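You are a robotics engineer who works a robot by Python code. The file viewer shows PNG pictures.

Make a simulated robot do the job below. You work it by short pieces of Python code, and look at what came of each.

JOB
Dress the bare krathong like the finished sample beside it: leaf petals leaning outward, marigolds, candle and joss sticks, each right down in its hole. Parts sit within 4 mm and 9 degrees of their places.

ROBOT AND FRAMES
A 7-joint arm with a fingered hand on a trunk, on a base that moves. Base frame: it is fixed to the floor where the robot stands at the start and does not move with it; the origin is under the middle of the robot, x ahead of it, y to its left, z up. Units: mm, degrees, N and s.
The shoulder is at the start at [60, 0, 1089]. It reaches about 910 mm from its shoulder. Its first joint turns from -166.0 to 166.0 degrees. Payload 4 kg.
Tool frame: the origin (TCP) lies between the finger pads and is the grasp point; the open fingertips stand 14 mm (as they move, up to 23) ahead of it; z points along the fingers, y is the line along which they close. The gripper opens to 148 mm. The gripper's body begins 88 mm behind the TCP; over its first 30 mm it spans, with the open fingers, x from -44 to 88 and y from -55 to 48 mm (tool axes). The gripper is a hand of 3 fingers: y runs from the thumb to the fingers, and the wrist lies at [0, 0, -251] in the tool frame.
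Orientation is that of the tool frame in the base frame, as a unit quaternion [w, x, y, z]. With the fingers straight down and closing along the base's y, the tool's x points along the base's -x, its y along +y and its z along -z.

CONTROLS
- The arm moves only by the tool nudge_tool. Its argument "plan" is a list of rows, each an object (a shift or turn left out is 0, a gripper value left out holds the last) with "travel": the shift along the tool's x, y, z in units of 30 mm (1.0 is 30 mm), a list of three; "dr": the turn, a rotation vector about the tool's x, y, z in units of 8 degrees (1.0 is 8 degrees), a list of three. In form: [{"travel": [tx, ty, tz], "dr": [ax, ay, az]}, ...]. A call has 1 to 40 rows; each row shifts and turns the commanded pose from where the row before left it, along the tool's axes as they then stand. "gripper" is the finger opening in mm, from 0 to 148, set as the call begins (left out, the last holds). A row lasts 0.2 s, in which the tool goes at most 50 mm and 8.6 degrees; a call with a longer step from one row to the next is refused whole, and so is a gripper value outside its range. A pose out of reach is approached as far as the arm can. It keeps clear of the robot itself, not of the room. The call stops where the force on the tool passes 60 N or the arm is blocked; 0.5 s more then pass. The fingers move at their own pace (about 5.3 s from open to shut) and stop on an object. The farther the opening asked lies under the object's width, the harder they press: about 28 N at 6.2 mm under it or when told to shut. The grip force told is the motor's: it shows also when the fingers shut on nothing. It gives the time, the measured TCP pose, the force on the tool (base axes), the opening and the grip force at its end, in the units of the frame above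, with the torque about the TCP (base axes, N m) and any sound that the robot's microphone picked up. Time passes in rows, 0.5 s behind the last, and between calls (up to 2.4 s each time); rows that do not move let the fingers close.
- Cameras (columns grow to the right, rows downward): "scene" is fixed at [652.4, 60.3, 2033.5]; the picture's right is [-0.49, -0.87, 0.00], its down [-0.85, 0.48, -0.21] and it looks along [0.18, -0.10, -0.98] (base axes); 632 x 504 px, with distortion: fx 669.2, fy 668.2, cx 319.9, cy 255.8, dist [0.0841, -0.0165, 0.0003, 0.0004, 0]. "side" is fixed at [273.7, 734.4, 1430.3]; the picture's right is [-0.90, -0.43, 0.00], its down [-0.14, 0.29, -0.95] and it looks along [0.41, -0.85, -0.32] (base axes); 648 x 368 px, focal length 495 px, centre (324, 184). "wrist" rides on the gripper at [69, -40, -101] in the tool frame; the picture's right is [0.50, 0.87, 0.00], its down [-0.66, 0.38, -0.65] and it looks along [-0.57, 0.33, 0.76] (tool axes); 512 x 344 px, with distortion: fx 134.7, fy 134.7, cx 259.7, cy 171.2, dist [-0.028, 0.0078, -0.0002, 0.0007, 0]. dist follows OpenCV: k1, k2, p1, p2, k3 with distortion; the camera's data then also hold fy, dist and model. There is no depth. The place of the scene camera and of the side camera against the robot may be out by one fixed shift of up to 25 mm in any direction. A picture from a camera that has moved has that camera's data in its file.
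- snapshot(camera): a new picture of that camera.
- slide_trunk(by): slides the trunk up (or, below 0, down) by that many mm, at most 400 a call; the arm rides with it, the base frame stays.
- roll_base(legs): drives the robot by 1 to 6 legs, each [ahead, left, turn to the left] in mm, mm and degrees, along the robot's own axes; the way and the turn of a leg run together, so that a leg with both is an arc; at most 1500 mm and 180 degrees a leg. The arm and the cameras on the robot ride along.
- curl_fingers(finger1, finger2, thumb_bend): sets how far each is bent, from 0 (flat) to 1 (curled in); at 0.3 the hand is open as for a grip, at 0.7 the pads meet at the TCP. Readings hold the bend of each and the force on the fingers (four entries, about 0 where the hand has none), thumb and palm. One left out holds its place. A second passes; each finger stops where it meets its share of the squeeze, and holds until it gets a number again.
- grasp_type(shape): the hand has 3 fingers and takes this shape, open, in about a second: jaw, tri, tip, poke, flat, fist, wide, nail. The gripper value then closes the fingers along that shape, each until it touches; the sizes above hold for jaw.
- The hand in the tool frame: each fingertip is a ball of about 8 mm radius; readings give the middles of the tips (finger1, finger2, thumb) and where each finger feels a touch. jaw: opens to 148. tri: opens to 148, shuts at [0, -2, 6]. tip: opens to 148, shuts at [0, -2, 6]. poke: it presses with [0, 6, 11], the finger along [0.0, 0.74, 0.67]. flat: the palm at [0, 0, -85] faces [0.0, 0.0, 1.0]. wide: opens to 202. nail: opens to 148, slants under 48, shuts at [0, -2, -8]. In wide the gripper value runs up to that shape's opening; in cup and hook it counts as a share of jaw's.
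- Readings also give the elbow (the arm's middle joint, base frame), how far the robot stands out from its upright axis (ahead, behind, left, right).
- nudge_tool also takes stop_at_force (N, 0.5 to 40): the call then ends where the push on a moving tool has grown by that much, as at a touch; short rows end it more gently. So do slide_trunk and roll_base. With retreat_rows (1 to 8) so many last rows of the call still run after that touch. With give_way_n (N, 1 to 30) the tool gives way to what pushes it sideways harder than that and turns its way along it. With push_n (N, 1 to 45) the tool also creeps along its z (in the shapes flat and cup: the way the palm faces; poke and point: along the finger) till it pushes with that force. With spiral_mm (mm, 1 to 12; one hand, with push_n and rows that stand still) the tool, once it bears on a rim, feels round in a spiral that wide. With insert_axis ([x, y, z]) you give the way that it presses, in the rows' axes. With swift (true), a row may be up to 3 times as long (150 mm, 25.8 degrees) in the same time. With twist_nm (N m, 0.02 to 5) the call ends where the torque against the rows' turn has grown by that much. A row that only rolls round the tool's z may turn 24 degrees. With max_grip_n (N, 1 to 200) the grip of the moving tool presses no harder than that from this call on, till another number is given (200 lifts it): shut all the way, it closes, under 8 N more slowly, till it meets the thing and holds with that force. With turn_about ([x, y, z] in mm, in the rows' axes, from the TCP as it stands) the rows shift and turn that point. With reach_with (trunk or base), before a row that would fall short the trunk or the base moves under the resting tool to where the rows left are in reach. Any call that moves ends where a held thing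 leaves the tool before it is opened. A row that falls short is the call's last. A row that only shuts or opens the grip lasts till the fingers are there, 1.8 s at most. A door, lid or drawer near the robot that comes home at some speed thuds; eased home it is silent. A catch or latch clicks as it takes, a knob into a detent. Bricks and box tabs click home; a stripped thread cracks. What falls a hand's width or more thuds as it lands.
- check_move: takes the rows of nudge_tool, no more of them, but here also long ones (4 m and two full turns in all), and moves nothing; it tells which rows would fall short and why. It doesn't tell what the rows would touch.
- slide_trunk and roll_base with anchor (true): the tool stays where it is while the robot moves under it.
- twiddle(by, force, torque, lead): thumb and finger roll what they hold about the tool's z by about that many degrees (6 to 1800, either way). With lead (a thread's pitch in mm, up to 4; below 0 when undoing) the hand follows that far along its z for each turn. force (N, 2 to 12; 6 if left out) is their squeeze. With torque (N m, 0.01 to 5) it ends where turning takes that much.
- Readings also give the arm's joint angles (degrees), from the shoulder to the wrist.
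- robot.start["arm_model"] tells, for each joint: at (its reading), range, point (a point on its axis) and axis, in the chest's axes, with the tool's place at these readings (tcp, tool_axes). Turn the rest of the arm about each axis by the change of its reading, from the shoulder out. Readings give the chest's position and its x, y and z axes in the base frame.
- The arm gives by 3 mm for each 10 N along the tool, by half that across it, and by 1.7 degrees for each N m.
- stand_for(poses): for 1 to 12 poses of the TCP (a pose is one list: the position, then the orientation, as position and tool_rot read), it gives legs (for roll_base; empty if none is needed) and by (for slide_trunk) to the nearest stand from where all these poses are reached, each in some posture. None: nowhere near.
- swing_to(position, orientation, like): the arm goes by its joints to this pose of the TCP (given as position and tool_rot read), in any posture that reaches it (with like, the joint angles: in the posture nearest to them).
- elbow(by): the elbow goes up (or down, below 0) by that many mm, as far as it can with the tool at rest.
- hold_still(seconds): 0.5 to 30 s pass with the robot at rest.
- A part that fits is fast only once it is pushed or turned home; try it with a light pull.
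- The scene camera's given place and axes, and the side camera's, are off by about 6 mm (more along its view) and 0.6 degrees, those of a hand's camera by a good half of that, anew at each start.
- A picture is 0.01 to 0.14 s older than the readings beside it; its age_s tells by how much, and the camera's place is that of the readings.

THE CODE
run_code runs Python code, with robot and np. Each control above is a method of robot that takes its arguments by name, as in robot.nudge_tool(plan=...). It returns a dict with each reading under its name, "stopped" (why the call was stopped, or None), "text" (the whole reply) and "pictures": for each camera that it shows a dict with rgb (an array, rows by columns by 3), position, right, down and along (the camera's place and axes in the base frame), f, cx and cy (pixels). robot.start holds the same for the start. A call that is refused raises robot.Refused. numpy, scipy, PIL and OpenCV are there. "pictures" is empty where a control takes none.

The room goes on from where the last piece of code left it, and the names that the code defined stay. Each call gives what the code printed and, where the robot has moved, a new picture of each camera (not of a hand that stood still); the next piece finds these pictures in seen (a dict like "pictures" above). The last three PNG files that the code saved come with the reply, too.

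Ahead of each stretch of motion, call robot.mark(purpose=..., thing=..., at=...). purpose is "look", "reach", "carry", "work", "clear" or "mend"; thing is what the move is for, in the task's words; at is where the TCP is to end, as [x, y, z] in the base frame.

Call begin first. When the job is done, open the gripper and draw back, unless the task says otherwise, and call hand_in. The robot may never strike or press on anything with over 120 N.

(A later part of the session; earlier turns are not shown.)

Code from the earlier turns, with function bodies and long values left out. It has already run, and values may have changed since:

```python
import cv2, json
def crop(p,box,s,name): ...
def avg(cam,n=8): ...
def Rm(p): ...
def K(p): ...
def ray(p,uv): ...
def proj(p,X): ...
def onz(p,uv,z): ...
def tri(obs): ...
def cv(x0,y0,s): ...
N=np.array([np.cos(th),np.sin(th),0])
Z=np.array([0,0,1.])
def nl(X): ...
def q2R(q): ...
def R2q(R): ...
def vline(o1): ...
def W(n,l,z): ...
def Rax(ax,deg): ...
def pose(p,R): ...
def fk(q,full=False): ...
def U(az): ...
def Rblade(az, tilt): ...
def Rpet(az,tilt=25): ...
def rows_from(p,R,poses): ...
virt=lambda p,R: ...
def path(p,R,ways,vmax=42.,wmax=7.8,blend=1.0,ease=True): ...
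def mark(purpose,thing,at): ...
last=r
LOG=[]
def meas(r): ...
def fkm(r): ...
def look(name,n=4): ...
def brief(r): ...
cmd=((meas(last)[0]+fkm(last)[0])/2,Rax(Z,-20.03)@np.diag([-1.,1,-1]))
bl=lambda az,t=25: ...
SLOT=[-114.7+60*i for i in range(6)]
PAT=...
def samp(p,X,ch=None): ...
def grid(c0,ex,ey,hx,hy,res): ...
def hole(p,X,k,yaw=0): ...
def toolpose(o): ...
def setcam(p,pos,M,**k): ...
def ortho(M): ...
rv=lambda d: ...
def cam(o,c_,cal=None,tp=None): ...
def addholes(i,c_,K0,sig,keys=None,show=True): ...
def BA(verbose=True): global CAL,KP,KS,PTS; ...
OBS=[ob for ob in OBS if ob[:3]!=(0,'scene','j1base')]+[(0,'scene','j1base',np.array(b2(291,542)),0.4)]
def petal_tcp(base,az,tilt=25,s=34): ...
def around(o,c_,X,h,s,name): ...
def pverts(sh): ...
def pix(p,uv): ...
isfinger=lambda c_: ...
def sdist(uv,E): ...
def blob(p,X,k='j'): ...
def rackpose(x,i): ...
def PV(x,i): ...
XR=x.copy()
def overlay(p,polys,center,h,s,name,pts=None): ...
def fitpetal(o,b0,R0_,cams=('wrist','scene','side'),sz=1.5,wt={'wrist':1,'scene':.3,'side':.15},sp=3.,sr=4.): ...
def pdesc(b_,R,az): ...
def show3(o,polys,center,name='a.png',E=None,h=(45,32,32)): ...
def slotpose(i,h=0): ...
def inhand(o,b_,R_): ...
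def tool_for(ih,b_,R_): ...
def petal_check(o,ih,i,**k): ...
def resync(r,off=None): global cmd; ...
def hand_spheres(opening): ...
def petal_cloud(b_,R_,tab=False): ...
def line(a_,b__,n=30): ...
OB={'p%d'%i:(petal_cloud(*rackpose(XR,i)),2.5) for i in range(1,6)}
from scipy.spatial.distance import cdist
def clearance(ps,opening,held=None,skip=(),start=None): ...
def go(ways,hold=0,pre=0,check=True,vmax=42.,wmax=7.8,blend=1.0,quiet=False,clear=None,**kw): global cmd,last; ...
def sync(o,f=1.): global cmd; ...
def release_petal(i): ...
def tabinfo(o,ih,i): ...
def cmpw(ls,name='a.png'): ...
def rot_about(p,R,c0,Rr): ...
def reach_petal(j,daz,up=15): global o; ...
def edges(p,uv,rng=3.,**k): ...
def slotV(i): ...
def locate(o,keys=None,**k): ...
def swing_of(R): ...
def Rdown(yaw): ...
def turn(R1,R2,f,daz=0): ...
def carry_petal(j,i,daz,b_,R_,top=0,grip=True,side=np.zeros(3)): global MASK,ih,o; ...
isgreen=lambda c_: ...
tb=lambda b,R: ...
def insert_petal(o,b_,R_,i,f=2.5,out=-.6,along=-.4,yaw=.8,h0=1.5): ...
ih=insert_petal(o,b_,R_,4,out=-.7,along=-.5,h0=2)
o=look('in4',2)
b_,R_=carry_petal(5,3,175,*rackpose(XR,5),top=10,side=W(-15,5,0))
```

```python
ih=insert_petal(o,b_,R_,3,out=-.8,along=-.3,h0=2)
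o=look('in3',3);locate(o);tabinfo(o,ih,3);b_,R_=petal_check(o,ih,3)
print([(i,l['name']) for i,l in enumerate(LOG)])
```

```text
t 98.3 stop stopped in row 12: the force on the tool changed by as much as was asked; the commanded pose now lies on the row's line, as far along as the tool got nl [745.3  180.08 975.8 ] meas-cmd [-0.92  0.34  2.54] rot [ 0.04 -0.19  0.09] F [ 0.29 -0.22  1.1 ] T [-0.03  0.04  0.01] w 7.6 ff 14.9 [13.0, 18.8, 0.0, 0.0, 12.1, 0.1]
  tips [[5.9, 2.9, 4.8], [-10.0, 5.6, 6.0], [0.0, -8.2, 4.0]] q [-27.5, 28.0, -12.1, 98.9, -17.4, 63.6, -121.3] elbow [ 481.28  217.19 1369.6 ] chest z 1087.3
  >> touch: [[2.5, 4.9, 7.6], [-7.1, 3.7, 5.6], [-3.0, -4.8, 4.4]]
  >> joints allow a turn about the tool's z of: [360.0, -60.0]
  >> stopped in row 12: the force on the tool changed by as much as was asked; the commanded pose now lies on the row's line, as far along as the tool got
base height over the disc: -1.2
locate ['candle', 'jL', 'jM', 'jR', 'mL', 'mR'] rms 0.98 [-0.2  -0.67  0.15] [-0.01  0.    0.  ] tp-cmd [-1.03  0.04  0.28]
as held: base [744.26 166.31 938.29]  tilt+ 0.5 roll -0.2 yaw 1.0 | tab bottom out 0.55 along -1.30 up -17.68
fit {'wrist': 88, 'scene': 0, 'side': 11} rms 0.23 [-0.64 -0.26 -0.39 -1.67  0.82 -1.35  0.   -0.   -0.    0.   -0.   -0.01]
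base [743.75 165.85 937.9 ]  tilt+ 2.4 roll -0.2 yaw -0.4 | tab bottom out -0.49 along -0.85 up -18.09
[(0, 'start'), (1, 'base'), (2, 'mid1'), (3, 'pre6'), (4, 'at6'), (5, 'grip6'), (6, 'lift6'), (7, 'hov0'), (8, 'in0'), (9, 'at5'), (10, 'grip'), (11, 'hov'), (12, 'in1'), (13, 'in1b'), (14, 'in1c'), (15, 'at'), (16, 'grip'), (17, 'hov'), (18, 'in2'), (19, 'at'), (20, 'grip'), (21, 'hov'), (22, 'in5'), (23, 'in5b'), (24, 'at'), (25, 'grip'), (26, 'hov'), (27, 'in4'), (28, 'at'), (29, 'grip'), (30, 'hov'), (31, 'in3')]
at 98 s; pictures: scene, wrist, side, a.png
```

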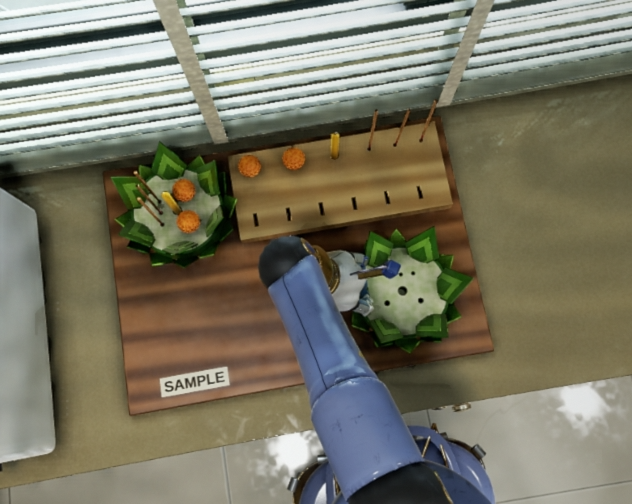

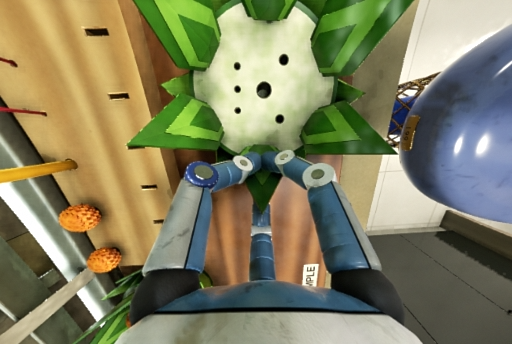

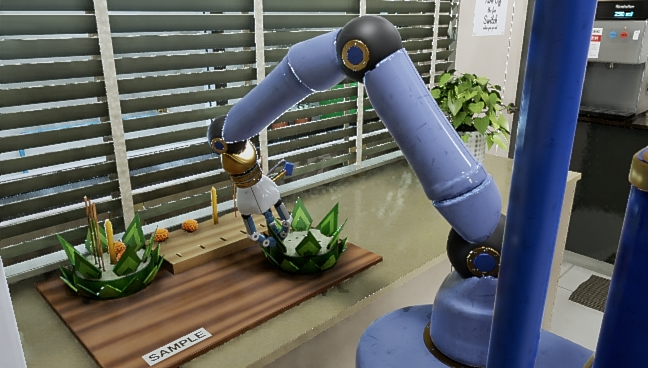

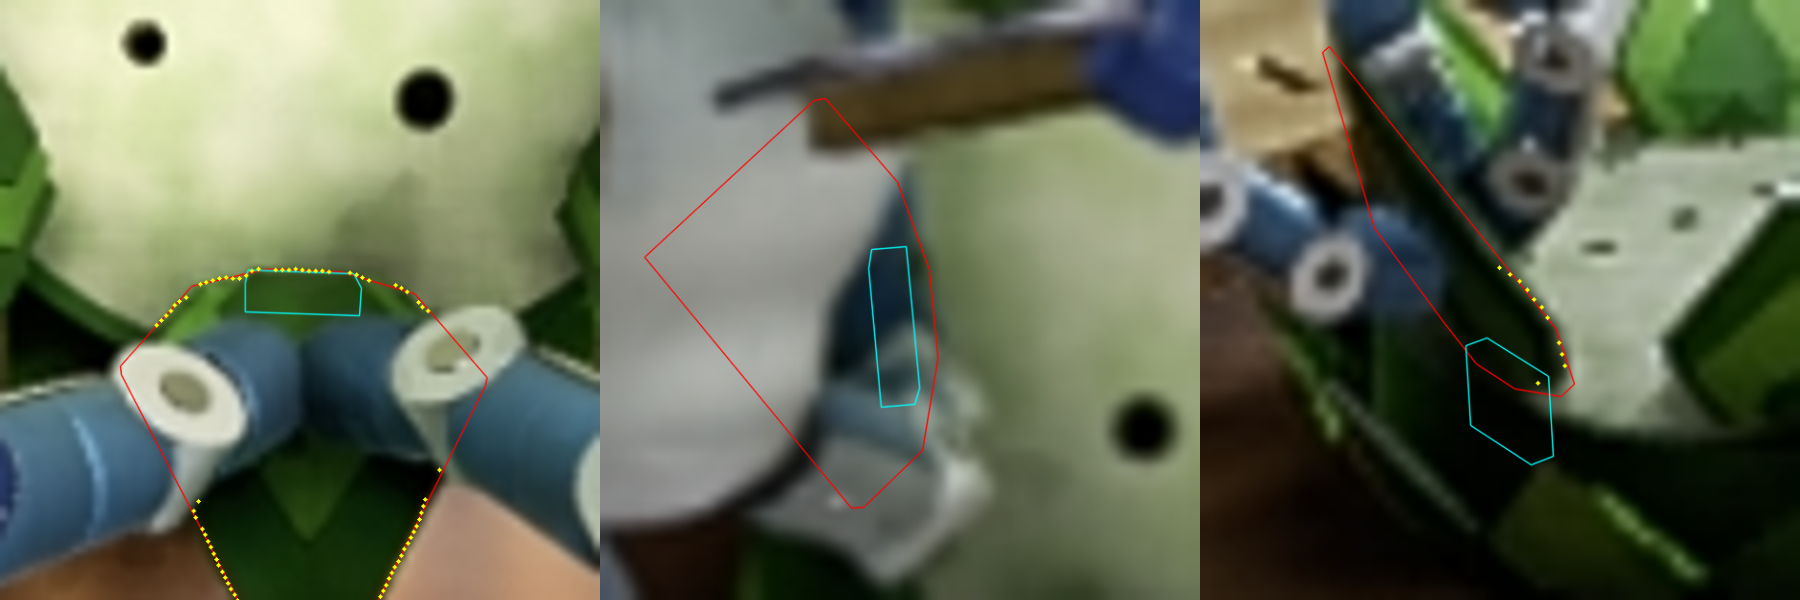

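```python
inner=['candle','jL','jM','jR','mL','mR']
def hole(p,X,k,yaw=0):
    X=X.copy()
    if k[0]=='s': ex=U(SLOT[int(k[1])]+yaw);hx,hy=7,15.5
    else: ex=N;hx=hy={'c':11.5,'j':7,'m':8.5}[k[0]]
    ey=np.cross(Z,ex)
    for it in range(4):
        g=grid(X,ex,ey,hx,hy,0.5);v=samp(p,g).mean(-1)
        bg=max(np.percentile(v,75),1);w=np.clip((bg*0.75-v)/(bg*0.45),0,1)
        if w.sum()<5:return None
        X=(g*w[...,None]).sum((0,1))/w.sum()
    return X,w.sum()*0.25*1.08,np.r_[w[0],w[-1],w[:,0],w[:,-1]].mean()
for i in (7,8,9,11,14,17,18,21,23,26,27,30,31):
    p=cam(LOG[i],'wrist');row=[]
    for k in inner+[s_ for s_,lim in (('s1',9),('s2',15),('s5',19),('s4',24),('s3',24)) if i<lim]:
        h=hole(p,PTS[k],k)
        if h and h[2]<0.01:OBS.append((i,'wrist',k,proj(p,h[0]),.15));row.append((k,round(h[1])))
    print(i,row)
BA(False)
dev={k:np.mean([onz(cam(LOG[i],c_),u,KP[2])-PTS[k] for i,c_,kk,u,_ in OBS if kk==k and c_=='wrist' and i>0],0) for k in PAT};print(dev)
print({k:nl(PTS[k]) for k in ('m1','m2','candle_base','candle_top','j1base','j2base','j3base','j1top','j2top','j3top')})
crop(LOG[1]['scene'],(270,380,520,504),5,'a.png')
crop(LOG[31]['wrist'],(0,140,160,290),7,'b.png')
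crop(LOG[1]['wrist'],(230,0,370,170),7,'c.png')
```

```text
7 [('candle', 189), ('jL', 31), ('jM', 29), ('jR', 32), ('mL', 69), ('mR', 65), ('s1', 164), ('s2', 168), ('s5', 160), ('s4', 168), ('s3', 177)]
8 [('candle', 193), ('jL', 34), ('jM', 34), ('jR', 34), ('mL', 71), ('mR', 67), ('s1', 169), ('s2', 173), ('s5', 170), ('s4', 172), ('s3', 179)]
9 [('candle', 188), ('jL', 32), ('jM', 33), ('jR', 31), ('mL', 71), ('mR', 68), ('s2', 169), ('s5', 165), ('s4', 176), ('s3', 171)]
11 [('candle', 188), ('jL', 29), ('jM', 30), ('jR', 31), ('mL', 68), ('mR', 65), ('s2', 164), ('s5', 166), ('s4', 168), ('s3', 170)]
14 [('candle', 192), ('jL', 32), ('jM', 33), ('jR', 33), ('mL', 70), ('mR', 70), ('s2', 167), ('s5', 173), ('s4', 181), ('s3', 172)]
17 [('candle', 195), ('jL', 34), ('jM', 32), ('jR', 42), ('mL', 74), ('mR', 74), ('s5', 177), ('s4', 170), ('s3', 160)]
18 [('candle', 193), ('jL', 33), ('jM', 36), ('jR', 40), ('mL', 79), ('mR', 74), ('s5', 180), ('s4', 175), ('s3', 164)]
21 [('candle', 192), ('jL', 33), ('jM', 33), ('jR', 34), ('mL', 69), ('mR', 69), ('s4', 167), ('s3', 170)]
23 [('candle', 190), ('jL', 34), ('jM', 34), ('jR', 34), ('mL', 70), ('mR', 69), ('s4', 170), ('s3', 174)]
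26 [('candle', 191), ('jL', 32), ('jM', 33), ('jR', 36), ('mL', 72), ('mR', 67)]
27 [('candle', 197), ('jL', 33), ('jM', 34), ('jR', 36), ('mR', 71)]
30 [('candle', 188), ('jL', 31), ('jM', 32), ('jR', 34), ('mL', 69), ('mR', 69)]
31 [('candle', 190), ('jL', 33), ('jM', 34), ('jR', 34), ('mL', 72), ('mR', 71)]
{'scene': array([ -9.01,  -8.55, -25.24,  -0.33,   0.34,   0.37]), 'side': array([ -9.34,  -3.41, -14.86,  -0.21,  -0.16,  -0.11]), 'wrist': array([-1.68, -1.31,  6.03, -0.03, -0.1 ,  0.22,  0.16,  0.27,  0.08])} 
K [737.19 107.92 939.08] -0.3820996437295951 0.9961992823015408 sd [0.44 0.4  0.7  0.06 0.06 0.09 0.22 0.24 0.25 0.17 0.17 0.69 0.1  0.  ]
{'candle': array([ 0.08, -0.08,  0.  ]), 'jL': array([-0.21, -0.13,  0.  ]), 'jM': array([-0.1 ,  0.07,  0.  ]), 'jR': array([0.13, 0.18, 0.  ]), 'mL': array([-0.06, -0.07,  0.  ]), 'mR': array([-0.05,  0.11,  0.  ]), 's0': array([ 0.07, -0.11,  0.  ]), 's1': array([ 0.09, -0.15,  0.  ]), 's2': array([0.17, 0.01, 0.  ]), 's3': array([0.17, 0.03, 0.  ]), 's4': array([-0.01,  0.02,  0.  ]), 's5': array([-0.03, -0.08,  0.  ])}
{'m1': array([990.5 , 316.25, 942.47]), 'm2': array([990.54, 241.42, 942.14]), 'candle_base': array([989.73, 170.92, 924.55]), 'candle_top': array([ 989.47,  171.55, 1017.73]), 'j1base': array([989.45, 111.37, 925.05]), 'j2base': array([988.5 ,  66.64, 925.9 ]), 'j3base': array([987.63,  21.66, 927.21]), 'j1top': array([ 994.28,  108.39, 1068.15]), 'j2top': array([ 989.01,   60.92, 1067.53]), 'j3top': array([ 992.24,   18.43, 1068.51])}
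at 98 s; pictures: a.png, b.png, c.png
```

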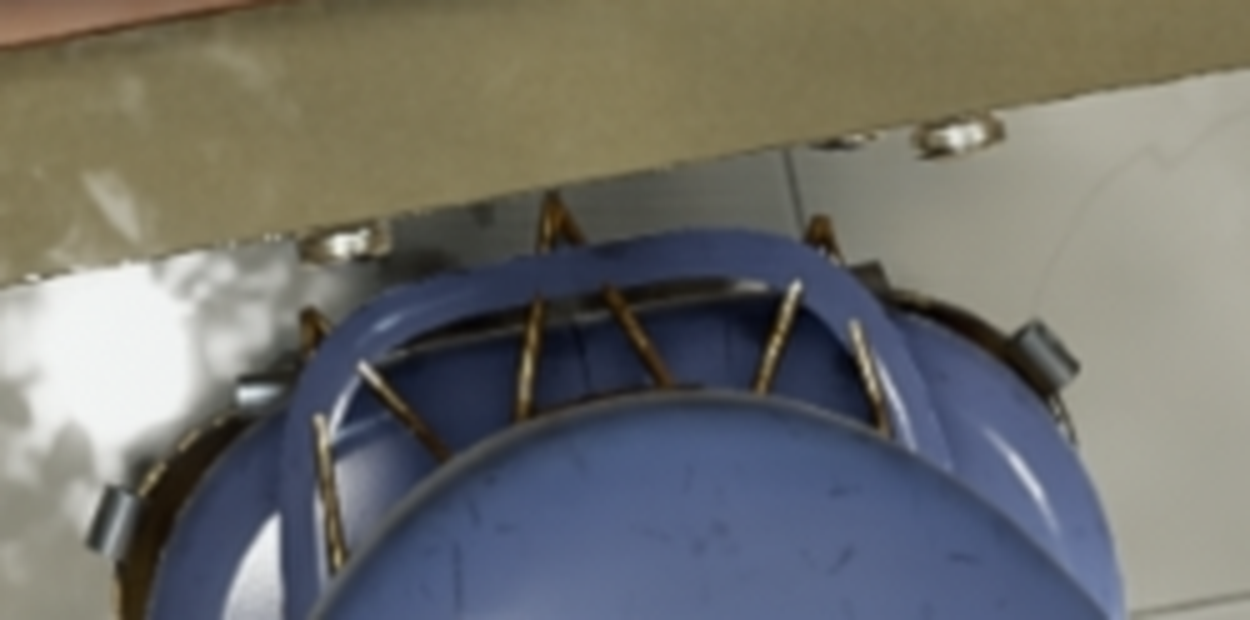

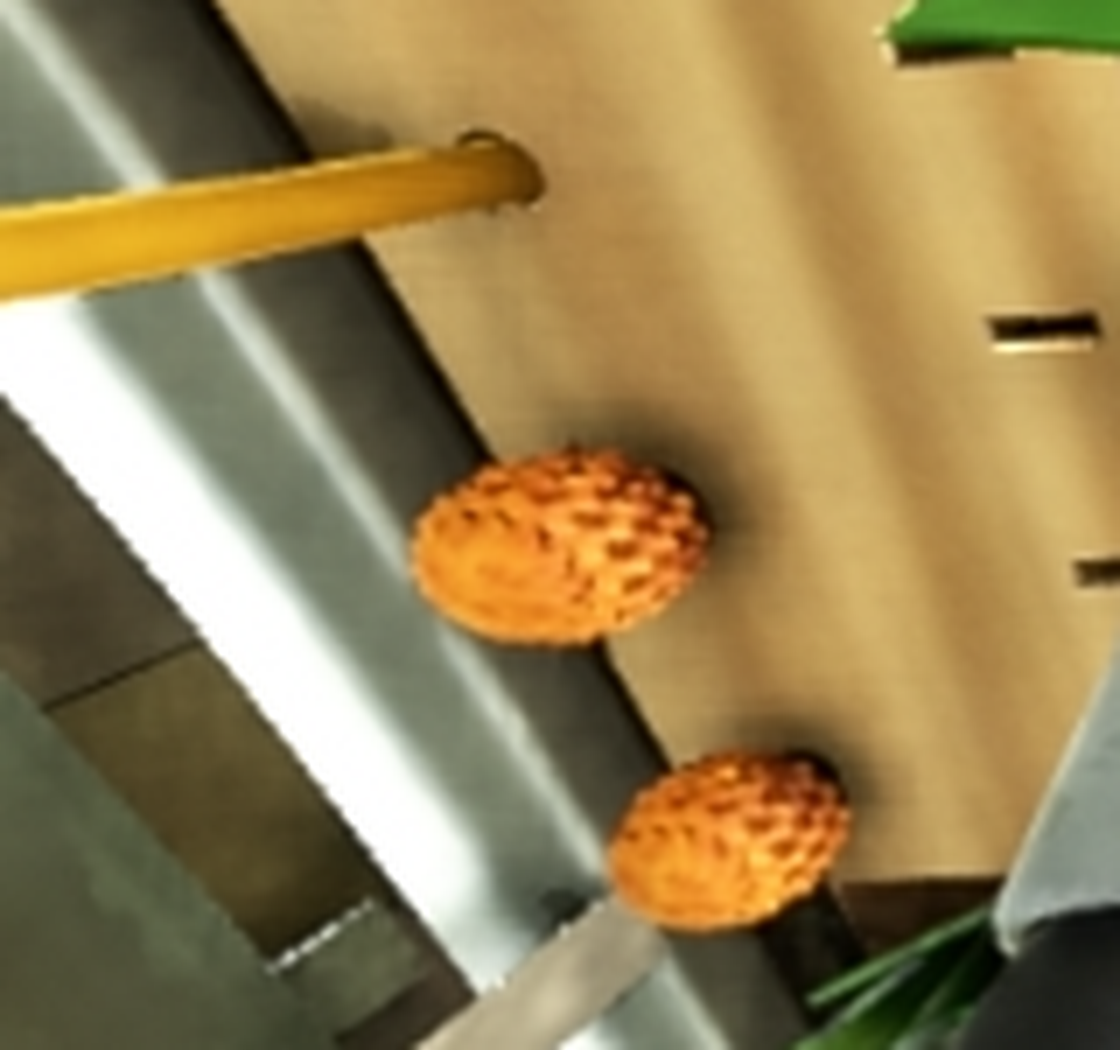

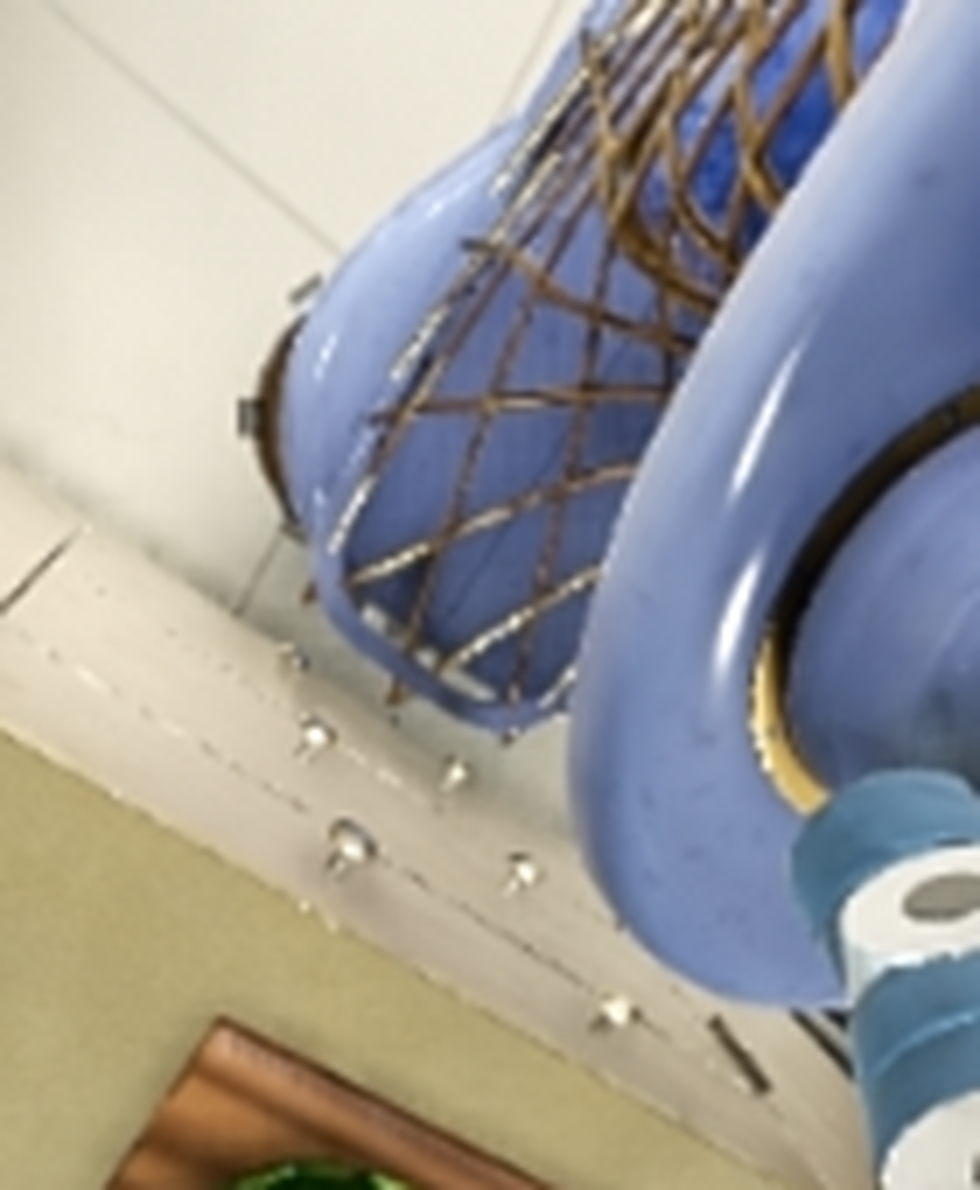

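```python
from scipy import ndimage as ni
for k in inner: PTS[k]=PTS[k]+dev[k]
for i in (15,19,24,28):LOG[i].pop('tp',None)
def rays(p,uv):
    n=cv2.undistortPointsIter(np.array(uv,float).reshape(-1,1,2),K(p),np.array(p.get('dist',np.zeros(5)),float),None,None,(3,100,1e-9))[:,0]
    d=np.c_[n,np.ones(len(n))];l=np.linalg.norm(d,axis=1);return (d/l[:,None])@Rm(p),1/l**3
def orange(p):
    im=p['rgbf'];return (im[...,0]>1.3*im[...,1])&(im[...,0]>2.7*im[...,2])&(im[...,0]>70)
def ball(p,X,rad=24):
    u=proj(p,X);h,w_=p['rgb'].shape[:2]
    if not(10<u[0]<w_-10 and 10<u[1]<h-10) or (X-p['position'])@p['along']<0:return None
    yy,xx=np.mgrid[:h,:w_];m=np.hypot(xx-u[0],yy-u[1])<70;uv=np.c_[xx[m],yy[m]]+.5;d,wt=rays(p,uv)
    ok=np.linalg.norm(np.cross(d,X-p['position']),axis=1)<rad
    M=np.zeros((h,w_),bool);M[m]=ok;M=ni.binary_fill_holes(ni.binary_closing(M&orange(p),iterations=2));M=ni.binary_opening(M,iterations=2)
    if M[:3].any() or M[:,:3].any() or M[:,-3:].any() or M.sum()<30:return None
    s=M[m];c_=(d[s]*wt[s,None]).sum(0);c_/=np.linalg.norm(c_);D=np.linalg.norm(X-p['position'])
    e=d[s]-c_;ev=np.linalg.eigvalsh((e*wt[s,None]).T@e/wt[s].sum());return proj(p,p['position']+c_*D),2*np.sqrt(ev[1:])*D,np.degrees(np.arccos(-c_[2]))
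MC={}
for k in('m1','m2'):
    obs=[]
    for i,c_ in [(0,'scene'),(31,'side'),(2,'wrist'),(11,'wrist'),(14,'wrist'),(19,'wrist'),(24,'wrist'),(30,'wrist'),(31,'wrist')]:
        p=cam(LOG[i],c_);b=ball(p,PTS[k])
        if b:obs.append((p,b[0]));print(k,i,c_,b[1],round(b[2]))
    X,e=tri(obs);MC[k]=X;print(k,nl(X),e)
crop(LOG[15]['wrist'],(300,0,512,260),5,'a.png');crop(LOG[9]['wrist'],(320,40,512,240),6,'b.png');crop(LOG[24]['wrist'],(280,0,512,260),5,'c.png')
print(*[nl(v) if np.ndim(v) and len(v)==3 and v[0]>50 else v for v in tri([(cam(LOG[0],'scene'),(130+272/3,428/3)),(cam(LOG[31],'wrist'),(640/7,140+915/7))])])
```

```text
m1 0 scene [19.23 22.51] 21
m1 31 side [11.67 14.41] 66
m1 2 wrist [17.62 20.01] 56
m1 24 wrist [18.57 20.05] 35
m1 30 wrist [17.7  20.42] 60
m1 31 wrist [16.04 20.7 ] 63
m1 [990.47 315.55 940.73] [1.1, 1.7, 0.3, 0.3, 0.3, 0.5]
m2 0 scene [20.63 22.79] 21
m2 31 side [11.49 16.43] 67
m2 2 wrist [18.67 21.47] 52
m2 11 wrist [16.94 20.62] 56
m2 14 wrist [14.02 21.03] 62
m2 19 wrist [19.32 20.13] 33
m2 30 wrist [19.31 20.33] 56
m2 31 wrist [18.38 20.09] 59
m2 [988.92 241.36 940.64] [0.6, 0.3, 0.7, 0.3, 1.8, 0.5, 0.9, 0.8]
[1049.37  357.87  925.44] [1.4, 1.4]
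at 98 s; pictures: a.png, b.png, c.png
```

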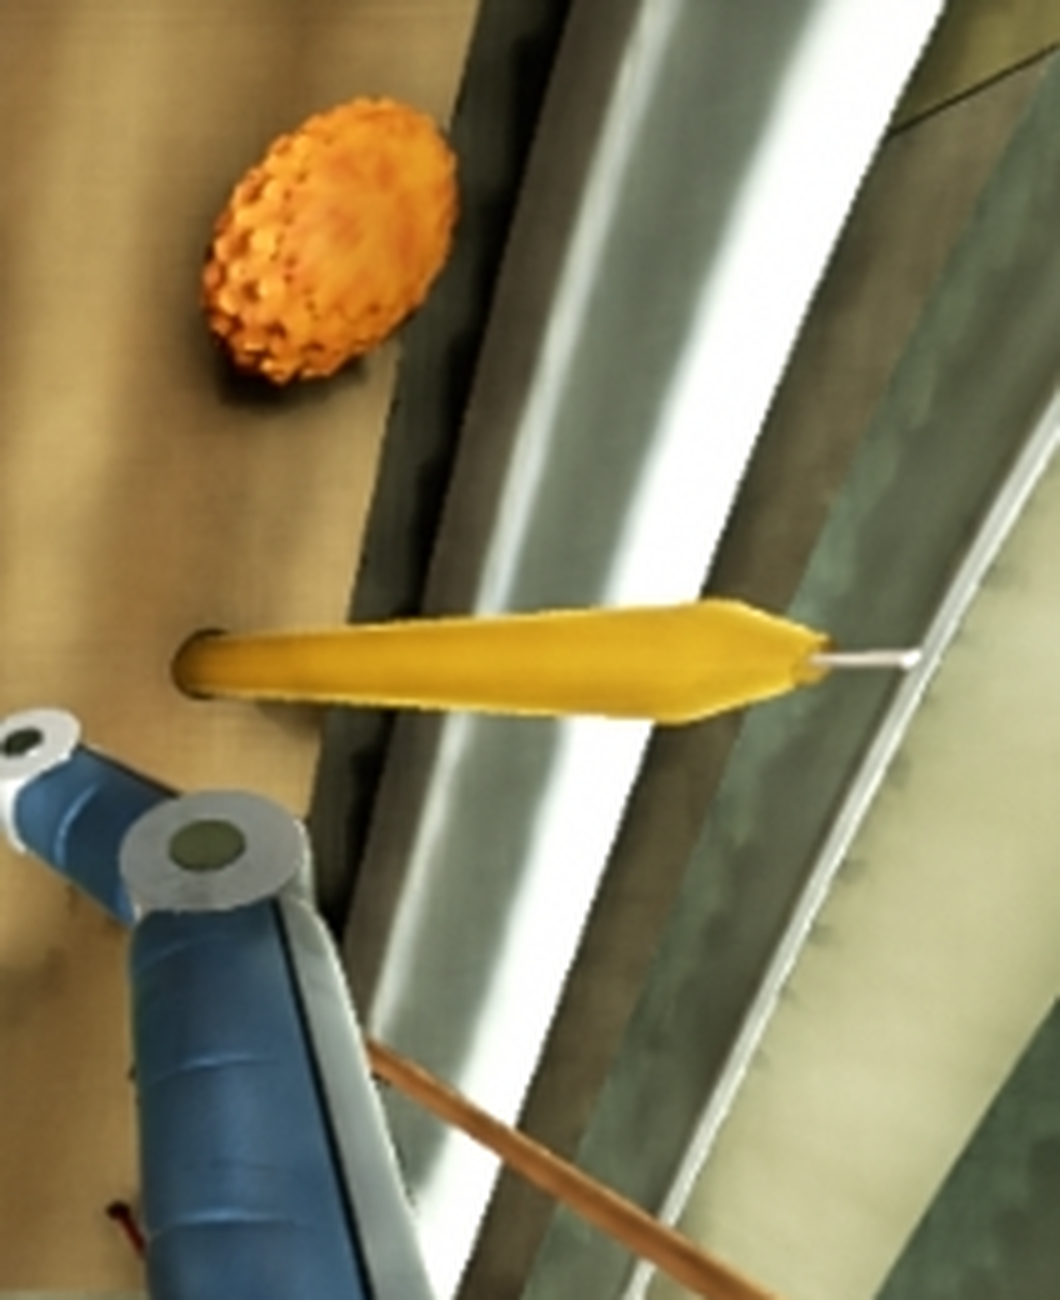

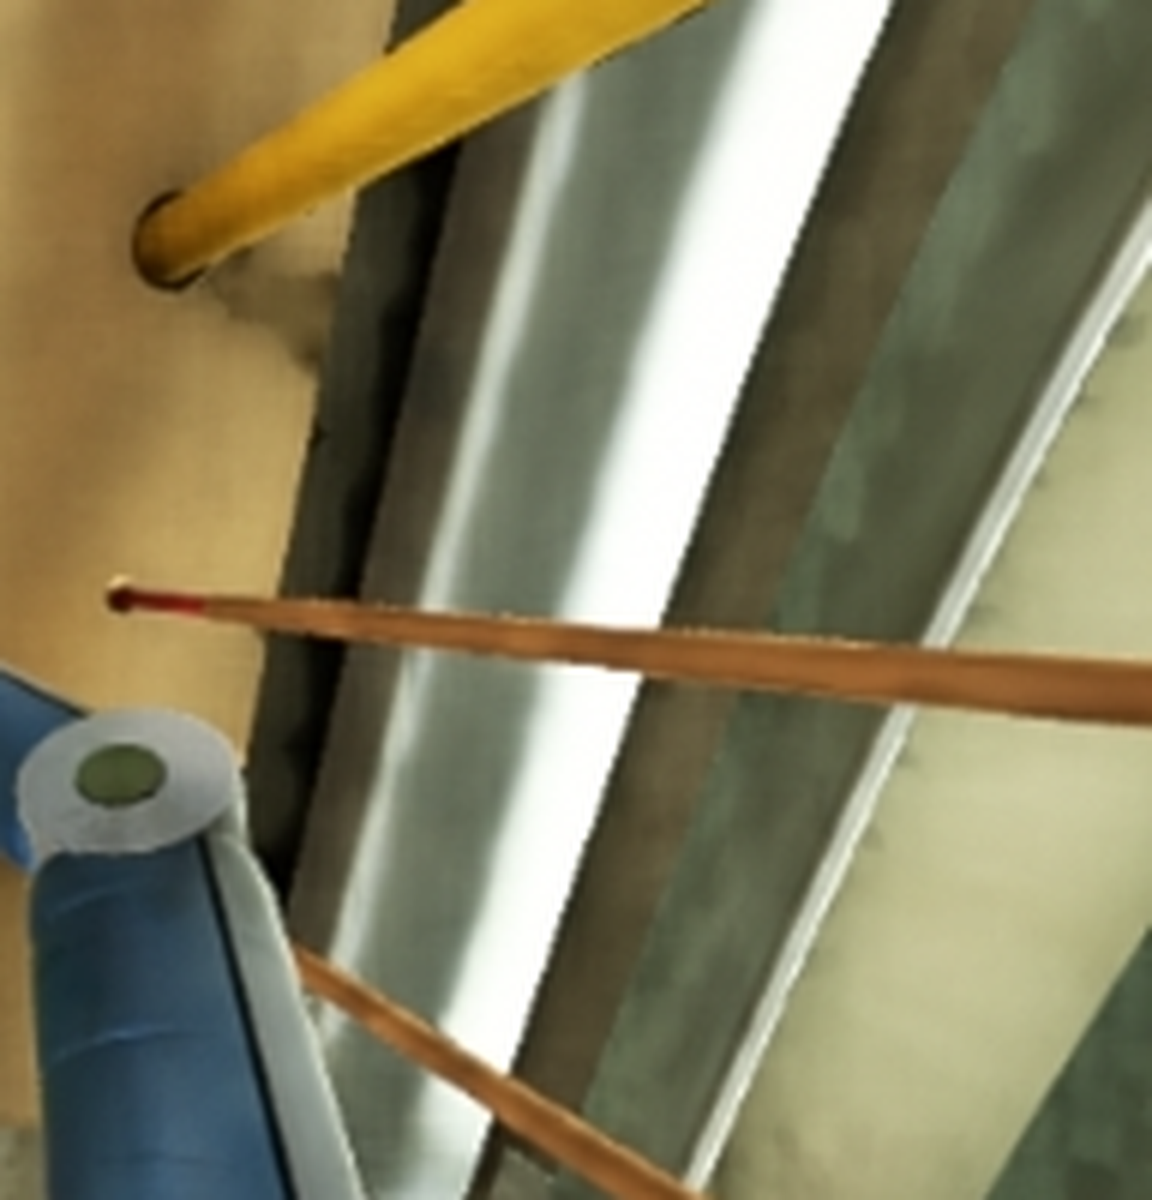

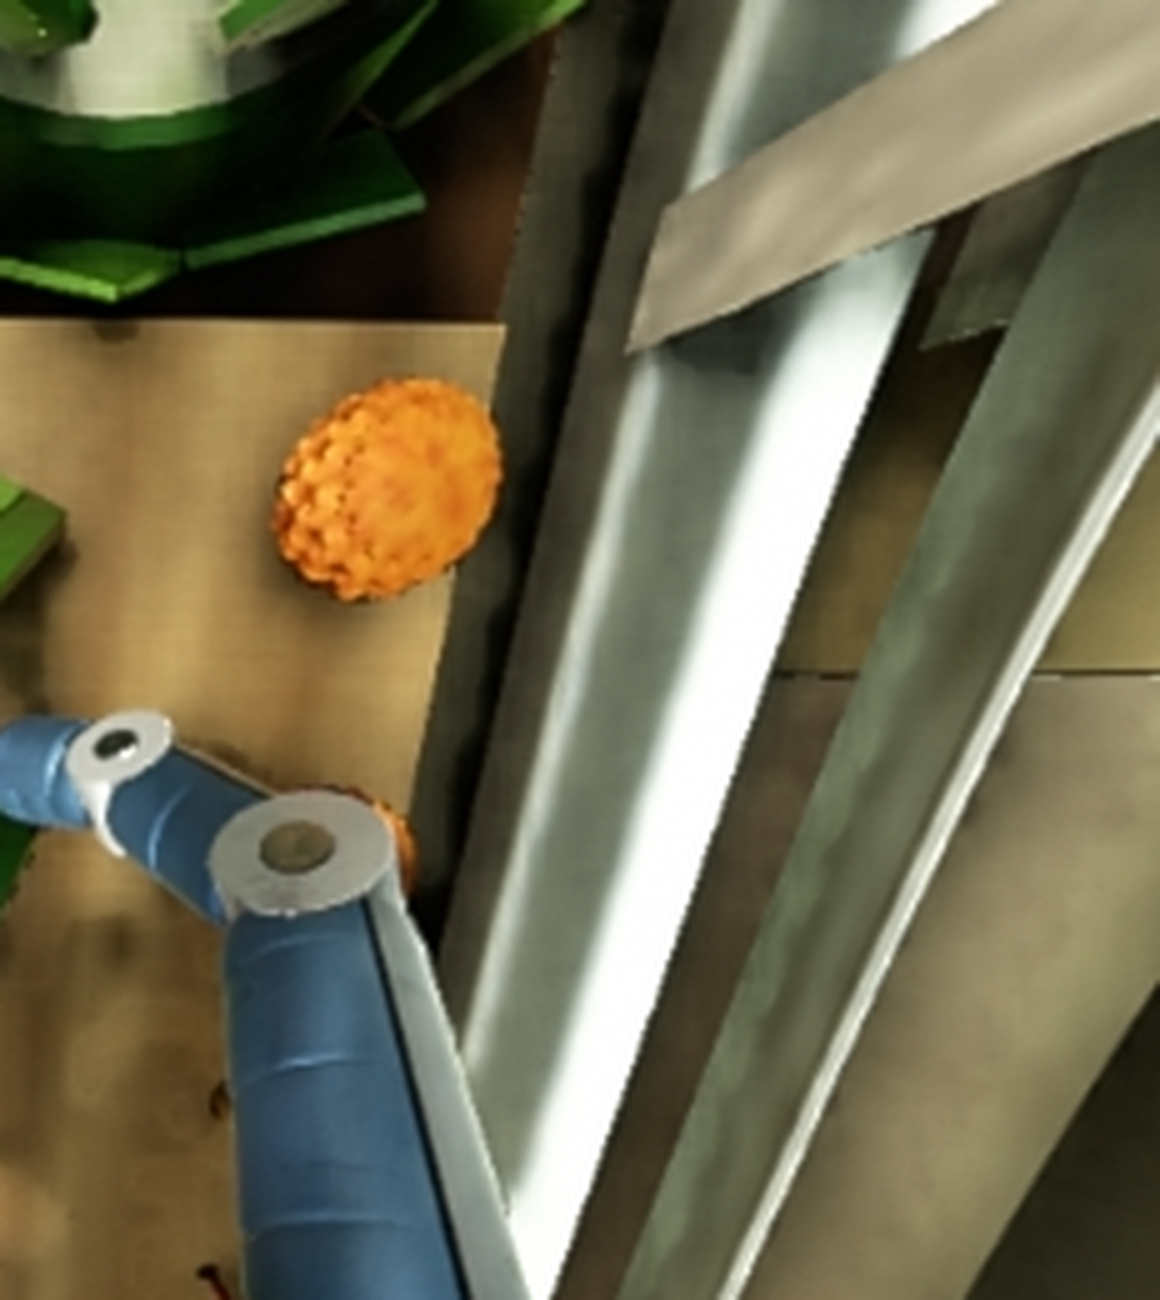

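```python
print('tape',nl(tri([(cam(LOG[0],'scene'),(130+295/3,425/3)),(cam(LOG[24],'wrist'),(280+626/5,354/5)),(cam(LOG[31],'wrist'),(615/7,140+897/7))])[0]))
o2=LOG[2];w=cv(130,0,4);sc=cv(465,160,8)
for u,v in ((sc(203,524),w(838,676)),(sc(176,618),w(691,595))):
    X,e=tri([(cam(o2,'scene'),u),(cam(o2,'wrist'),v)]);x=o2['tp'][1].T@(X-o2['tp'][0]);print(x@U(30),x@U(-60),x[2],e)
pt=cam(o2,'wrist',tp=(np.zeros(3),np.eye(3)))
for nm,us in (('148',[(1138/3,498/3),(1097/3,384/3)]),('32',[w(838,676),w(691,595)]),('shut',[(319.5,174),(283.6,156.3)])):
    for u in us:
        o_,d=ray(pt,u);x=o_+d*(10-o_@U(-60))/(d@U(-60));print(nm,round(x@U(30),1),round(x[2],1))
```

```text
tape [1045.54  345.01  929.17]
51.84075599666526 9.138258023536208 -40.413688208548386 [0.1, 0.1]
39.29820022142882 8.872658941861362 -9.457153733210447 [0.0, 0.0]
148 66.1 -47.8
148 76.7 -17.8
32 51.6 -41.3
32 39.3 -11.1
shut 41.7 -39.7
shut 24.5 -9.9
at 98 s; pictures: none, as the robot has not moved
```

```python
def hand_spheres(opening):
    rt=8+opening/2;S=[]
    for az in (30,150,270):
        kr=np.interp(opening,[0,32,60,148],[42,52,58,66])
        J=[(39,-86,11),(kr,-41,12),(rt+15.5,-10.5,11),(rt,6,8.5)]
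        for a_,b__ in zip(J,J[1:]):
            for t in np.linspace(0,1,6):
                r_,z_,q=np.array(a_)*(1-t)+np.array(b__)*t;S.append([*(U(az)*r_)[:2],z_,q])
    for az in range(0,360,30):S+=[[*(U(az)*33)[:2],-102,17]]
    S+=[[0,0,-102,17],[0,0,-135,42],[0,0,-170,40],[0,0,-210,48],[0,0,-251,55],[72,-43,-106,22],[50,-29,-120,12]]
    return np.array(S)
OB['blind']=(np.array([W(1045.5-(345-l_)*.011,l_,z_) for l_ in np.r_[-100:450:10] for z_ in np.r_[920:1350:10]]),0)
OB['rack']=(np.array([W(n_,l_,923) for n_ in np.r_[872:1022:5] for l_ in np.r_[-5:352:5]]),3)
OB['k3']=(petal_cloud(PTS['s3'],Rblade(SLOT[3],29)),2.5)
for k in MC:OB[k]=(MC[k]+np.array([U(a_)*5 for a_ in range(0,360,30)]),15.5)
def Rh(psi,tilt,beta): return Rax(np.cross(Z,U(beta-19.4)),tilt)@Rdown(psi-30-19.4)
def cl1(p,R,opening,skip=()):
    S=hand_spheres(opening);C=p+S[:,:3]@R.T
    d={k:round(float((cdist(C,X).min(1)-S[:,3]).min()-q),1) for k,(X,q) in OB.items() if k not in skip};return sorted(d.items(),key=lambda t:t[1])[:3]
SHO=np.array(last['chest position'])+np.array(last['chest axes'][0])*60;print(nl(SHO))
for k,tilt in(('m1',13),('m2',10)):
  for psi,beta in((215,210),(220,210),(230,210),(240,200),(140,170)):
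    R=Rh(psi,tilt,beta);p=MC[k]+Z*2-R[:,2]*6;print(k,psi,beta,cl1(p,R,52,(k,)),np.linalg.norm(p+Z*25-R[:,2]*251-SHO-Z*60).round())
for hk in('mR','mL'):
  for d in range(-120,121,15):
    R=Rax(Z,d)@Rh(220,12,210);p=PTS[hk]+Z*17-R[:,2]*6;print(hk,d,cl1(p,R,48,('disc',)))
  OB['kR']=(PTS['mR']+Z*15.5+np.array([U(a_)*5 for a_ in range(0,360,30)]),15.5)
del OB['kR']
```

```text
[ 308.41  135.4  1087.3 ]
m1 215 210 [('m2', -3.6), ('rack', 4.0), ('blind', 7.4)] 654.0
m1 220 210 [('m2', -1.9), ('rack', 3.6), ('blind', 10.8)] 654.0
m1 230 210 [('rack', 2.5), ('m2', 3.5), ('blind', 16.5)] 654.0
m1 240 200 [('rack', 1.1), ('sample', 8.1), ('m2', 11.8)] 652.0
m1 140 170 [('sample', -12.9), ('rack', 1.9), ('blind', 10.7)] 657.0
m2 215 210 [('candle', -7.3), ('rack', 4.8), ('blind', 5.5)] 651.0
m2 220 210 [('candle', -6.7), ('rack', 4.5), ('blind', 8.7)] 651.0
m2 230 210 [('candle', 0.1), ('rack', 3.9), ('blind', 15.5)] 651.0
m2 240 200 [('rack', 2.8), ('candle', 9.2), ('m1', 14.8)] 649.0
m2 140 170 [('m1', 0.8), ('rack', 3.0), ('blind', 9.1)] 651.0
mR -120 [('k5', -0.2), ('k0', 0.5), ('k4', 13.3)]
mR -105 [('k5', -7.3), ('k0', 4.3), ('k4', 19.6)]
mR -90 [('k5', -12.1), ('k0', 10.4), ('k4', 13.5)]
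mR -75 [('k5', -11.5), ('k0', 16.2), ('k1', 24.3)]
mR -60 [('k5', -12.0), ('k0', 12.2), ('k4', 17.7)]
mR -45 [('k5', -4.1), ('k0', 2.5), ('k4', 11.4)]
mR -30 [('k0', -6.4), ('k5', 6.1), ('k4', 7.6)]
mR -15 [('k0', -11.1), ('k5', 3.2), ('k4', 7.6)]
mR 0 [('k0', -10.8), ('k5', -5.4), ('k4', 15.7)]
mR 15 [('k5', -10.7), ('k0', -7.3), ('k4', 27.6)]
mR 30 [('k5', -12.7), ('k0', -1.5), ('k1', 20.5)]
mR 45 [('k5', -12.0), ('k0', 6.9), ('k1', 13.7)]
mR 60 [('k5', -11.1), ('k0', 10.1), ('k1', 13.9)]
mR 75 [('k5', -2.5), ('k0', -0.9), ('k1', 17.6)]
mR 90 [('k0', -10.3), ('k5', 7.9), ('k4', 20.9)]
mR 105 [('k0', -13.3), ('k5', 13.6), ('k4', 20.6)]
mR 120 [('k0', -10.4), ('k5', 7.0), ('k1', 13.6)]
mL -120 [('k4', -11.7), ('k3', -3.4), ('kR', -2.3)]
mL -105 [('k4', -9.8), ('k3', -9.4), ('kR', 3.7)]
mL -90 [('k3', -12.8), ('k4', -3.7), ('kR', 11.2)]
mL -75 [('k3', -12.6), ('k4', 4.8), ('k5', 10.3)]
mL -60 [('k3', -8.5), ('k4', 6.0), ('kR', 9.0)]
mL -45 [('k4', -4.9), ('kR', -0.6), ('k3', 1.7)]
mL -30 [('k4', -11.5), ('kR', -9.8), ('k3', 12.0)]
mL -15 [('kR', -14.5), ('k4', -12.1), ('k3', 15.4)]
mL 0 [('k4', -12.6), ('kR', -11.4), ('k3', 8.8)]
mL 15 [('k4', -9.7), ('kR', -2.7), ('k3', 3.1)]
mL 30 [('k4', -2.4), ('k3', -0.5), ('kR', 8.0)]
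mL 45 [('k3', -1.7), ('k4', 6.7), ('k5', 7.6)]
mL 60 [('k3', 1.7), ('kR', 6.7), ('k5', 9.5)]
mL 75 [('kR', -4.5), ('k4', 3.2), ('k3', 6.5)]
mL 90 [('kR', -14.0), ('k4', -1.4), ('k3', 13.9)]
mL 105 [('kR', -16.7), ('k4', -3.6), ('k3', 10.5)]
mL 120 [('kR', -10.9), ('k4', -1.9), ('k3', 1.3)]
at 98 s; pictures: none, as the robot has not moved
```

```python
from scipy.spatial import cKDTree
def petal_cloud(b_,R_,tab=False,n=17,ds=2.73):
    pts=[[x_*(19+9.5*s_/22 if s_<22 else 28.5*(82-s_)/60),0,-s_] for s_ in np.r_[0:83:ds] for x_ in np.linspace(-1,1,n)]
    return b_+np.array(pts)@R_.T
for i in range(6):OB['k%d'%i]=(petal_cloud(PTS['s%d'%i]-U(SLOT[i])*.8,Rblade(SLOT[i],29)),2.0)
mcloud=lambda c0:(c0+np.array([U(a_)*4.5 for a_ in range(0,360,30)]),15.5)
def trees(extra={},skip=()): return [(k,cKDTree(X),q) for k,(X,q) in {**OB,**extra}.items() if k not in skip]
def clt(T,p,R,S):
    C=p+S[:,:3]@R.T;return min((round(float((t.query(C,distance_upper_bound=90)[0]-S[:,3]).min()-q),1),k) for k,t,q in T)
S50,S44=hand_spheres(50),hand_spheres(44)
pk=[k for k in OB if k[0]!='k']
TR=trees(skip=pk);TL2=trees({'kR':mcloud(PTS['mR']+Z*15)},pk);TR2=trees({'kL':mcloud(PTS['mL']+Z*15)},pk)
for nm,T,hk in(('mR first',TR,'mR'),('mL second',TL2,'mL'),('mL first',TR,'mL'),('mR second',TR2,'mR')):
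  for tilt in (10,14):
    res=[]
    for psi in range(0,120,6):
        for beta in range(0,360,15):
            R=Rh(psi,tilt,beta);res.append((clt(T,PTS[hk]+Z*19-R[:,2]*6,R,S44),psi,beta))
    res.sort(reverse=True);print(nm,tilt,res[:8])
for k,tilt,skip in(('m1',14,('m1',)),('m2',11,('m1','m2')),('m2',11,('m2',)),('m1',14,('m1','m2'))):
    T=trees(skip=skip+tuple('k%d'%i for i in range(6))+('disc',));print(k,skip)
    for beta in(160,180,200,220):
        print(beta,[(psi,clt(T,MC[k]+Z*4-Rh(psi,tilt,beta)[:,2]*6,Rh(psi,tilt,beta),S50)[0]) for psi in range(100,281,15)])
```

```text
mR first 10 [((5.5, 'k0'), 60, 75), ((5.5, 'k0'), 60, 60), ((5.3, 'k0'), 60, 90), ((5.2, 'k0'), 60, 45), ((4.8, 'k0'), 60, 105), ((4.6, 'k5'), 54, 45), ((4.5, 'k5'), 54, 60), ((4.5, 'k0'), 60, 30)]
mR first 14 [((7.3, 'k0'), 60, 75), ((7.3, 'k0'), 60, 60), ((6.8, 'k0'), 60, 90), ((6.8, 'k0'), 60, 45), ((6.2, 'k5'), 54, 45), ((6.0, 'k5'), 54, 60), ((6.0, 'k5'), 54, 30), ((5.9, 'k0'), 66, 75)]
mL second 10 [((3.8, 'kR'), 48, 315), ((3.3, 'k3'), 42, 270), ((3.2, 'kR'), 48, 300), ((3.2, 'k3'), 48, 330), ((3.2, 'k3'), 42, 285), ((3.1, 'k3'), 42, 255), ((3.0, 'kR'), 48, 225), ((2.8, 'kR'), 54, 0)]
mL second 14 [((5.4, 'k3'), 42, 270), ((5.3, 'k3'), 42, 285), ((5.0, 'k3'), 42, 255), ((4.6, 'k3'), 42, 300), ((4.2, 'k3'), 48, 330), ((4.1, 'k3'), 42, 240), ((4.1, 'k3'), 36, 270), ((3.8, 'k3'), 36, 255)]
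mL first 10 [((5.1, 'k4'), 54, 300), ((5.1, 'k3'), 48, 285), ((5.0, 'k4'), 54, 315), ((5.0, 'k4'), 54, 285), ((5.0, 'k3'), 48, 270), ((4.8, 'k3'), 48, 300), ((4.7, 'k4'), 54, 330), ((4.6, 'k3'), 48, 255)]
mL first 14 [((6.8, 'k4'), 54, 300), ((6.8, 'k3'), 48, 285), ((6.7, 'k4'), 54, 315), ((6.7, 'k3'), 48, 270), ((6.5, 'k4'), 54, 285), ((6.4, 'k3'), 48, 300), ((6.2, 'k3'), 48, 255), ((6.1, 'k4'), 54, 330)]
mR second 10 [((3.8, 'k0'), 66, 75), ((3.7, 'kL'), 60, 30), ((3.7, 'k0'), 66, 90), ((3.6, 'k0'), 66, 60), ((3.5, 'k0'), 60, 15), ((3.1, 'kL'), 60, 45), ((3.1, 'k0'), 66, 105), ((2.9, 'k0'), 66, 45)]
mR second 14 [((5.6, 'kL'), 66, 75), ((5.6, 'k0'), 66, 90), ((5.6, 'k0'), 66, 60), ((4.8, 'k0'), 66, 105), ((4.8, 'k0'), 66, 45), ((4.4, 'k0'), 72, 75), ((4.3, 'k0'), 72, 90), ((4.2, 'kL'), 60, 15)]
m1 ('m1',)
160 [(100, 2.4), (115, 2.7), (130, -5.4), (145, -14.0), (160, -13.4), (175, -14.0), (190, -3.7), (205, 2.7), (220, 2.4), (235, 2.7), (250, -5.4), (265, -14.0), (280, -13.4)]
180 [(100, 2.9), (115, 2.5), (130, -3.9), (145, -13.2), (160, -12.9), (175, -10.5), (190, -0.5), (205, 2.4), (220, 2.9), (235, 2.5), (250, -3.9), (265, -13.2), (280, -12.9)]
200 [(100, 1.2), (115, 3.1), (130, -1.0), (145, -9.2), (160, -12.2), (175, -7.5), (190, 0.5), (205, -1.1), (220, 1.2), (235, 3.1), (250, -1.0), (265, -9.2), (280, -12.2)]
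220 [(100, -1.6), (115, 4.7), (130, 3.4), (145, -6.0), (160, -10.5), (175, -4.4), (190, -1.8), (205, -3.7), (220, -1.6), (235, 4.7), (250, 3.4), (265, -6.0), (280, -10.5)]
m2 ('m1', 'm2')
160 [(100, 0.5), (115, 4.1), (130, 4.7), (145, 6.0), (160, 1.0), (175, -2.8), (190, -1.3), (205, 2.4), (220, 0.5), (235, 4.1), (250, 4.7), (265, 6.0), (280, 1.0)]
180 [(100, -2.7), (115, 3.9), (130, 3.9), (145, 4.8), (160, 0.9), (175, -1.5), (190, -1.4), (205, 2.4), (220, -2.7), (235, 3.9), (250, 3.9), (265, 4.8), (280, 0.9)]
200 [(100, -5.6), (115, 4.2), (130, 4.0), (145, 4.2), (160, -0.0), (175, -2.5), (190, -1.7), (205, -0.2), (220, -5.6), (235, 4.2), (250, 4.0), (265, 4.2), (280, -0.0)]
220 [(100, -7.7), (115, 3.4), (130, 4.7), (145, 4.4), (160, -1.0), (175, -4.7), (190, -2.7), (205, -3.0), (220, -7.7), (235, 3.4), (250, 4.7), (265, 4.4), (280, -1.0)]
m2 ('m2',)
160 [(100, 0.5), (115, 4.1), (130, 4.7), (145, 0.2), (160, 1.0), (175, -2.8), (190, -1.3), (205, 2.4), (220, 0.5), (235, 4.1), (250, 4.7), (265, 0.2), (280, 1.0)]
180 [(100, -2.7), (115, 3.9), (130, 3.9), (145, 3.1), (160, 0.9), (175, -1.5), (190, -1.4), (205, 2.4), (220, -2.7), (235, 3.9), (250, 3.9), (265, 3.1), (280, 0.9)]
200 [(100, -5.6), (115, 4.2), (130, 4.0), (145, 4.2), (160, -0.0), (175, -2.5), (190, -1.7), (205, -0.2), (220, -5.6), (235, 4.2), (250, 4.0), (265, 4.2), (280, -0.0)]
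220 [(100, -7.7), (115, 3.4), (130, 4.7), (145, 4.4), (160, -1.0), (175, -4.7), (190, -2.7), (205, -3.0), (220, -7.7), (235, 3.4), (250, 4.7), (265, 4.4), (280, -1.0)]
m1 ('m1', 'm2')
160 [(100, 2.4), (115, 2.7), (130, -5.4), (145, -14.0), (160, -13.4), (175, -14.0), (190, -3.7), (205, 2.7), (220, 2.4), (235, 2.7), (250, -5.4), (265, -14.0), (280, -13.4)]
180 [(100, 2.9), (115, 2.5), (130, -3.9), (145, -13.2), (160, -12.9), (175, -10.5), (190, -0.5), (205, 3.9), (220, 2.9), (235, 2.5), (250, -3.9), (265, -13.2), (280, -12.9)]
200 [(100, 4.4), (115, 3.1), (130, -1.0), (145, -9.2), (160, -12.2), (175, -7.5), (190, 0.5), (205, 5.3), (220, 4.4), (235, 3.1), (250, -1.0), (265, -9.2), (280, -12.2)]
220 [(100, 6.3), (115, 4.7), (130, 3.4), (145, -6.0), (160, -10.5), (175, -4.4), (190, -1.8), (205, 2.6), (220, 6.3), (235, 4.7), (250, 3.4), (265, -6.0), (280, -10.5)]
at 98 s; pictures: none, as the robot has not moved
```

```python
sync(o,.3)
release_petal(3)
OB['k3']=(petal_cloud(PTS['s3']-U(SLOT[3])*.8,Rblade(SLOT[3],29)),2.0)
Rg=Rh(236,14,205);g=MC['m1']+Z*4-Rg[:,2]*6
mark('reach','marigold',g)
z0=last['chest position'][2]
last=robot.slide_trunk(by=62);cmd=(cmd[0]+Z*(last['chest position'][2]-z0),cmd[1]);brief(last)
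pre=g+Z*32
go([(cmd[0]*.3+pre*.7+Z*12,turn(cmd[1],Rg,.9)),(pre+Z*15-N*4,Rg,30),(pre,Rg,15)],gripper=50,clear=(50,))
o=look('prem1');o['tp']=toolpose(o)
for k in('m1','m2'):
    p=cam(o,'wrist');b=ball(p,MC[k]);print(k,b and (b[0]-proj(p,MC[k]),b[1]))
crop(o['wrist'],(160,80,360,230),6,'a.png')
```

```text
t 102.1 stop None nl [ 749.56  208.62 1094.5 ] meas-cmd [ 0.71 -2.16 -1.27] rot [ 0.15 -0.16  0.08] F [ 0.21  0.92 -0.4 ] T [-0.01 -0.03  0.  ] w 31.9 ff 0.1 [0.0, 0.0, 0.0, 0.0, 0.1, 0.1]
  tips [[20.2, 12.2, 6.1], [-20.8, 12.4, 5.3], [-0.1, -23.9, 6.1]] q [-29.8, 25.8, -11.2, 91.0, -16.4, 74.3, -121.5] elbow [ 464.99  215.28 1438.7 ] chest z 1149.1
clearance (11 rows) {'sample': (9.1, 8), 'm1': (15.8, 10), 'blind': (22.0, 10)}
t 104.7 stop None nl [990.7  314.74 984.4 ] meas-cmd [ 1.55 -0.2   1.85] rot [0.09 0.21 0.23] F [-0.09 -0.03  0.4 ] T [0.   0.02 0.03] w 50.1 ff 0.1 [0.0, 0.0, 0.1, 0.0, 0.0, 0.1]
  tips [[27.9, 16.3, 6.4], [-29.2, 16.5, 6.3], [0.4, -33.4, 5.7]] q [-15.7, 65.9, -4.5, 35.0, 7.5, 65.7, -104.7] elbow [ 620.42  216.79 1252.9 ] chest z 1149.1
  >> joints allow a turn about the tool's z of: [290.0, -70.0]
m1 (array([-1.67, -0.42]), array([18.23, 21.61]))
m2 (array([-1.47, -0.89]), array([19.37, 21.69]))
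at 105 s; pictures: scene, wrist, side, a.png
```

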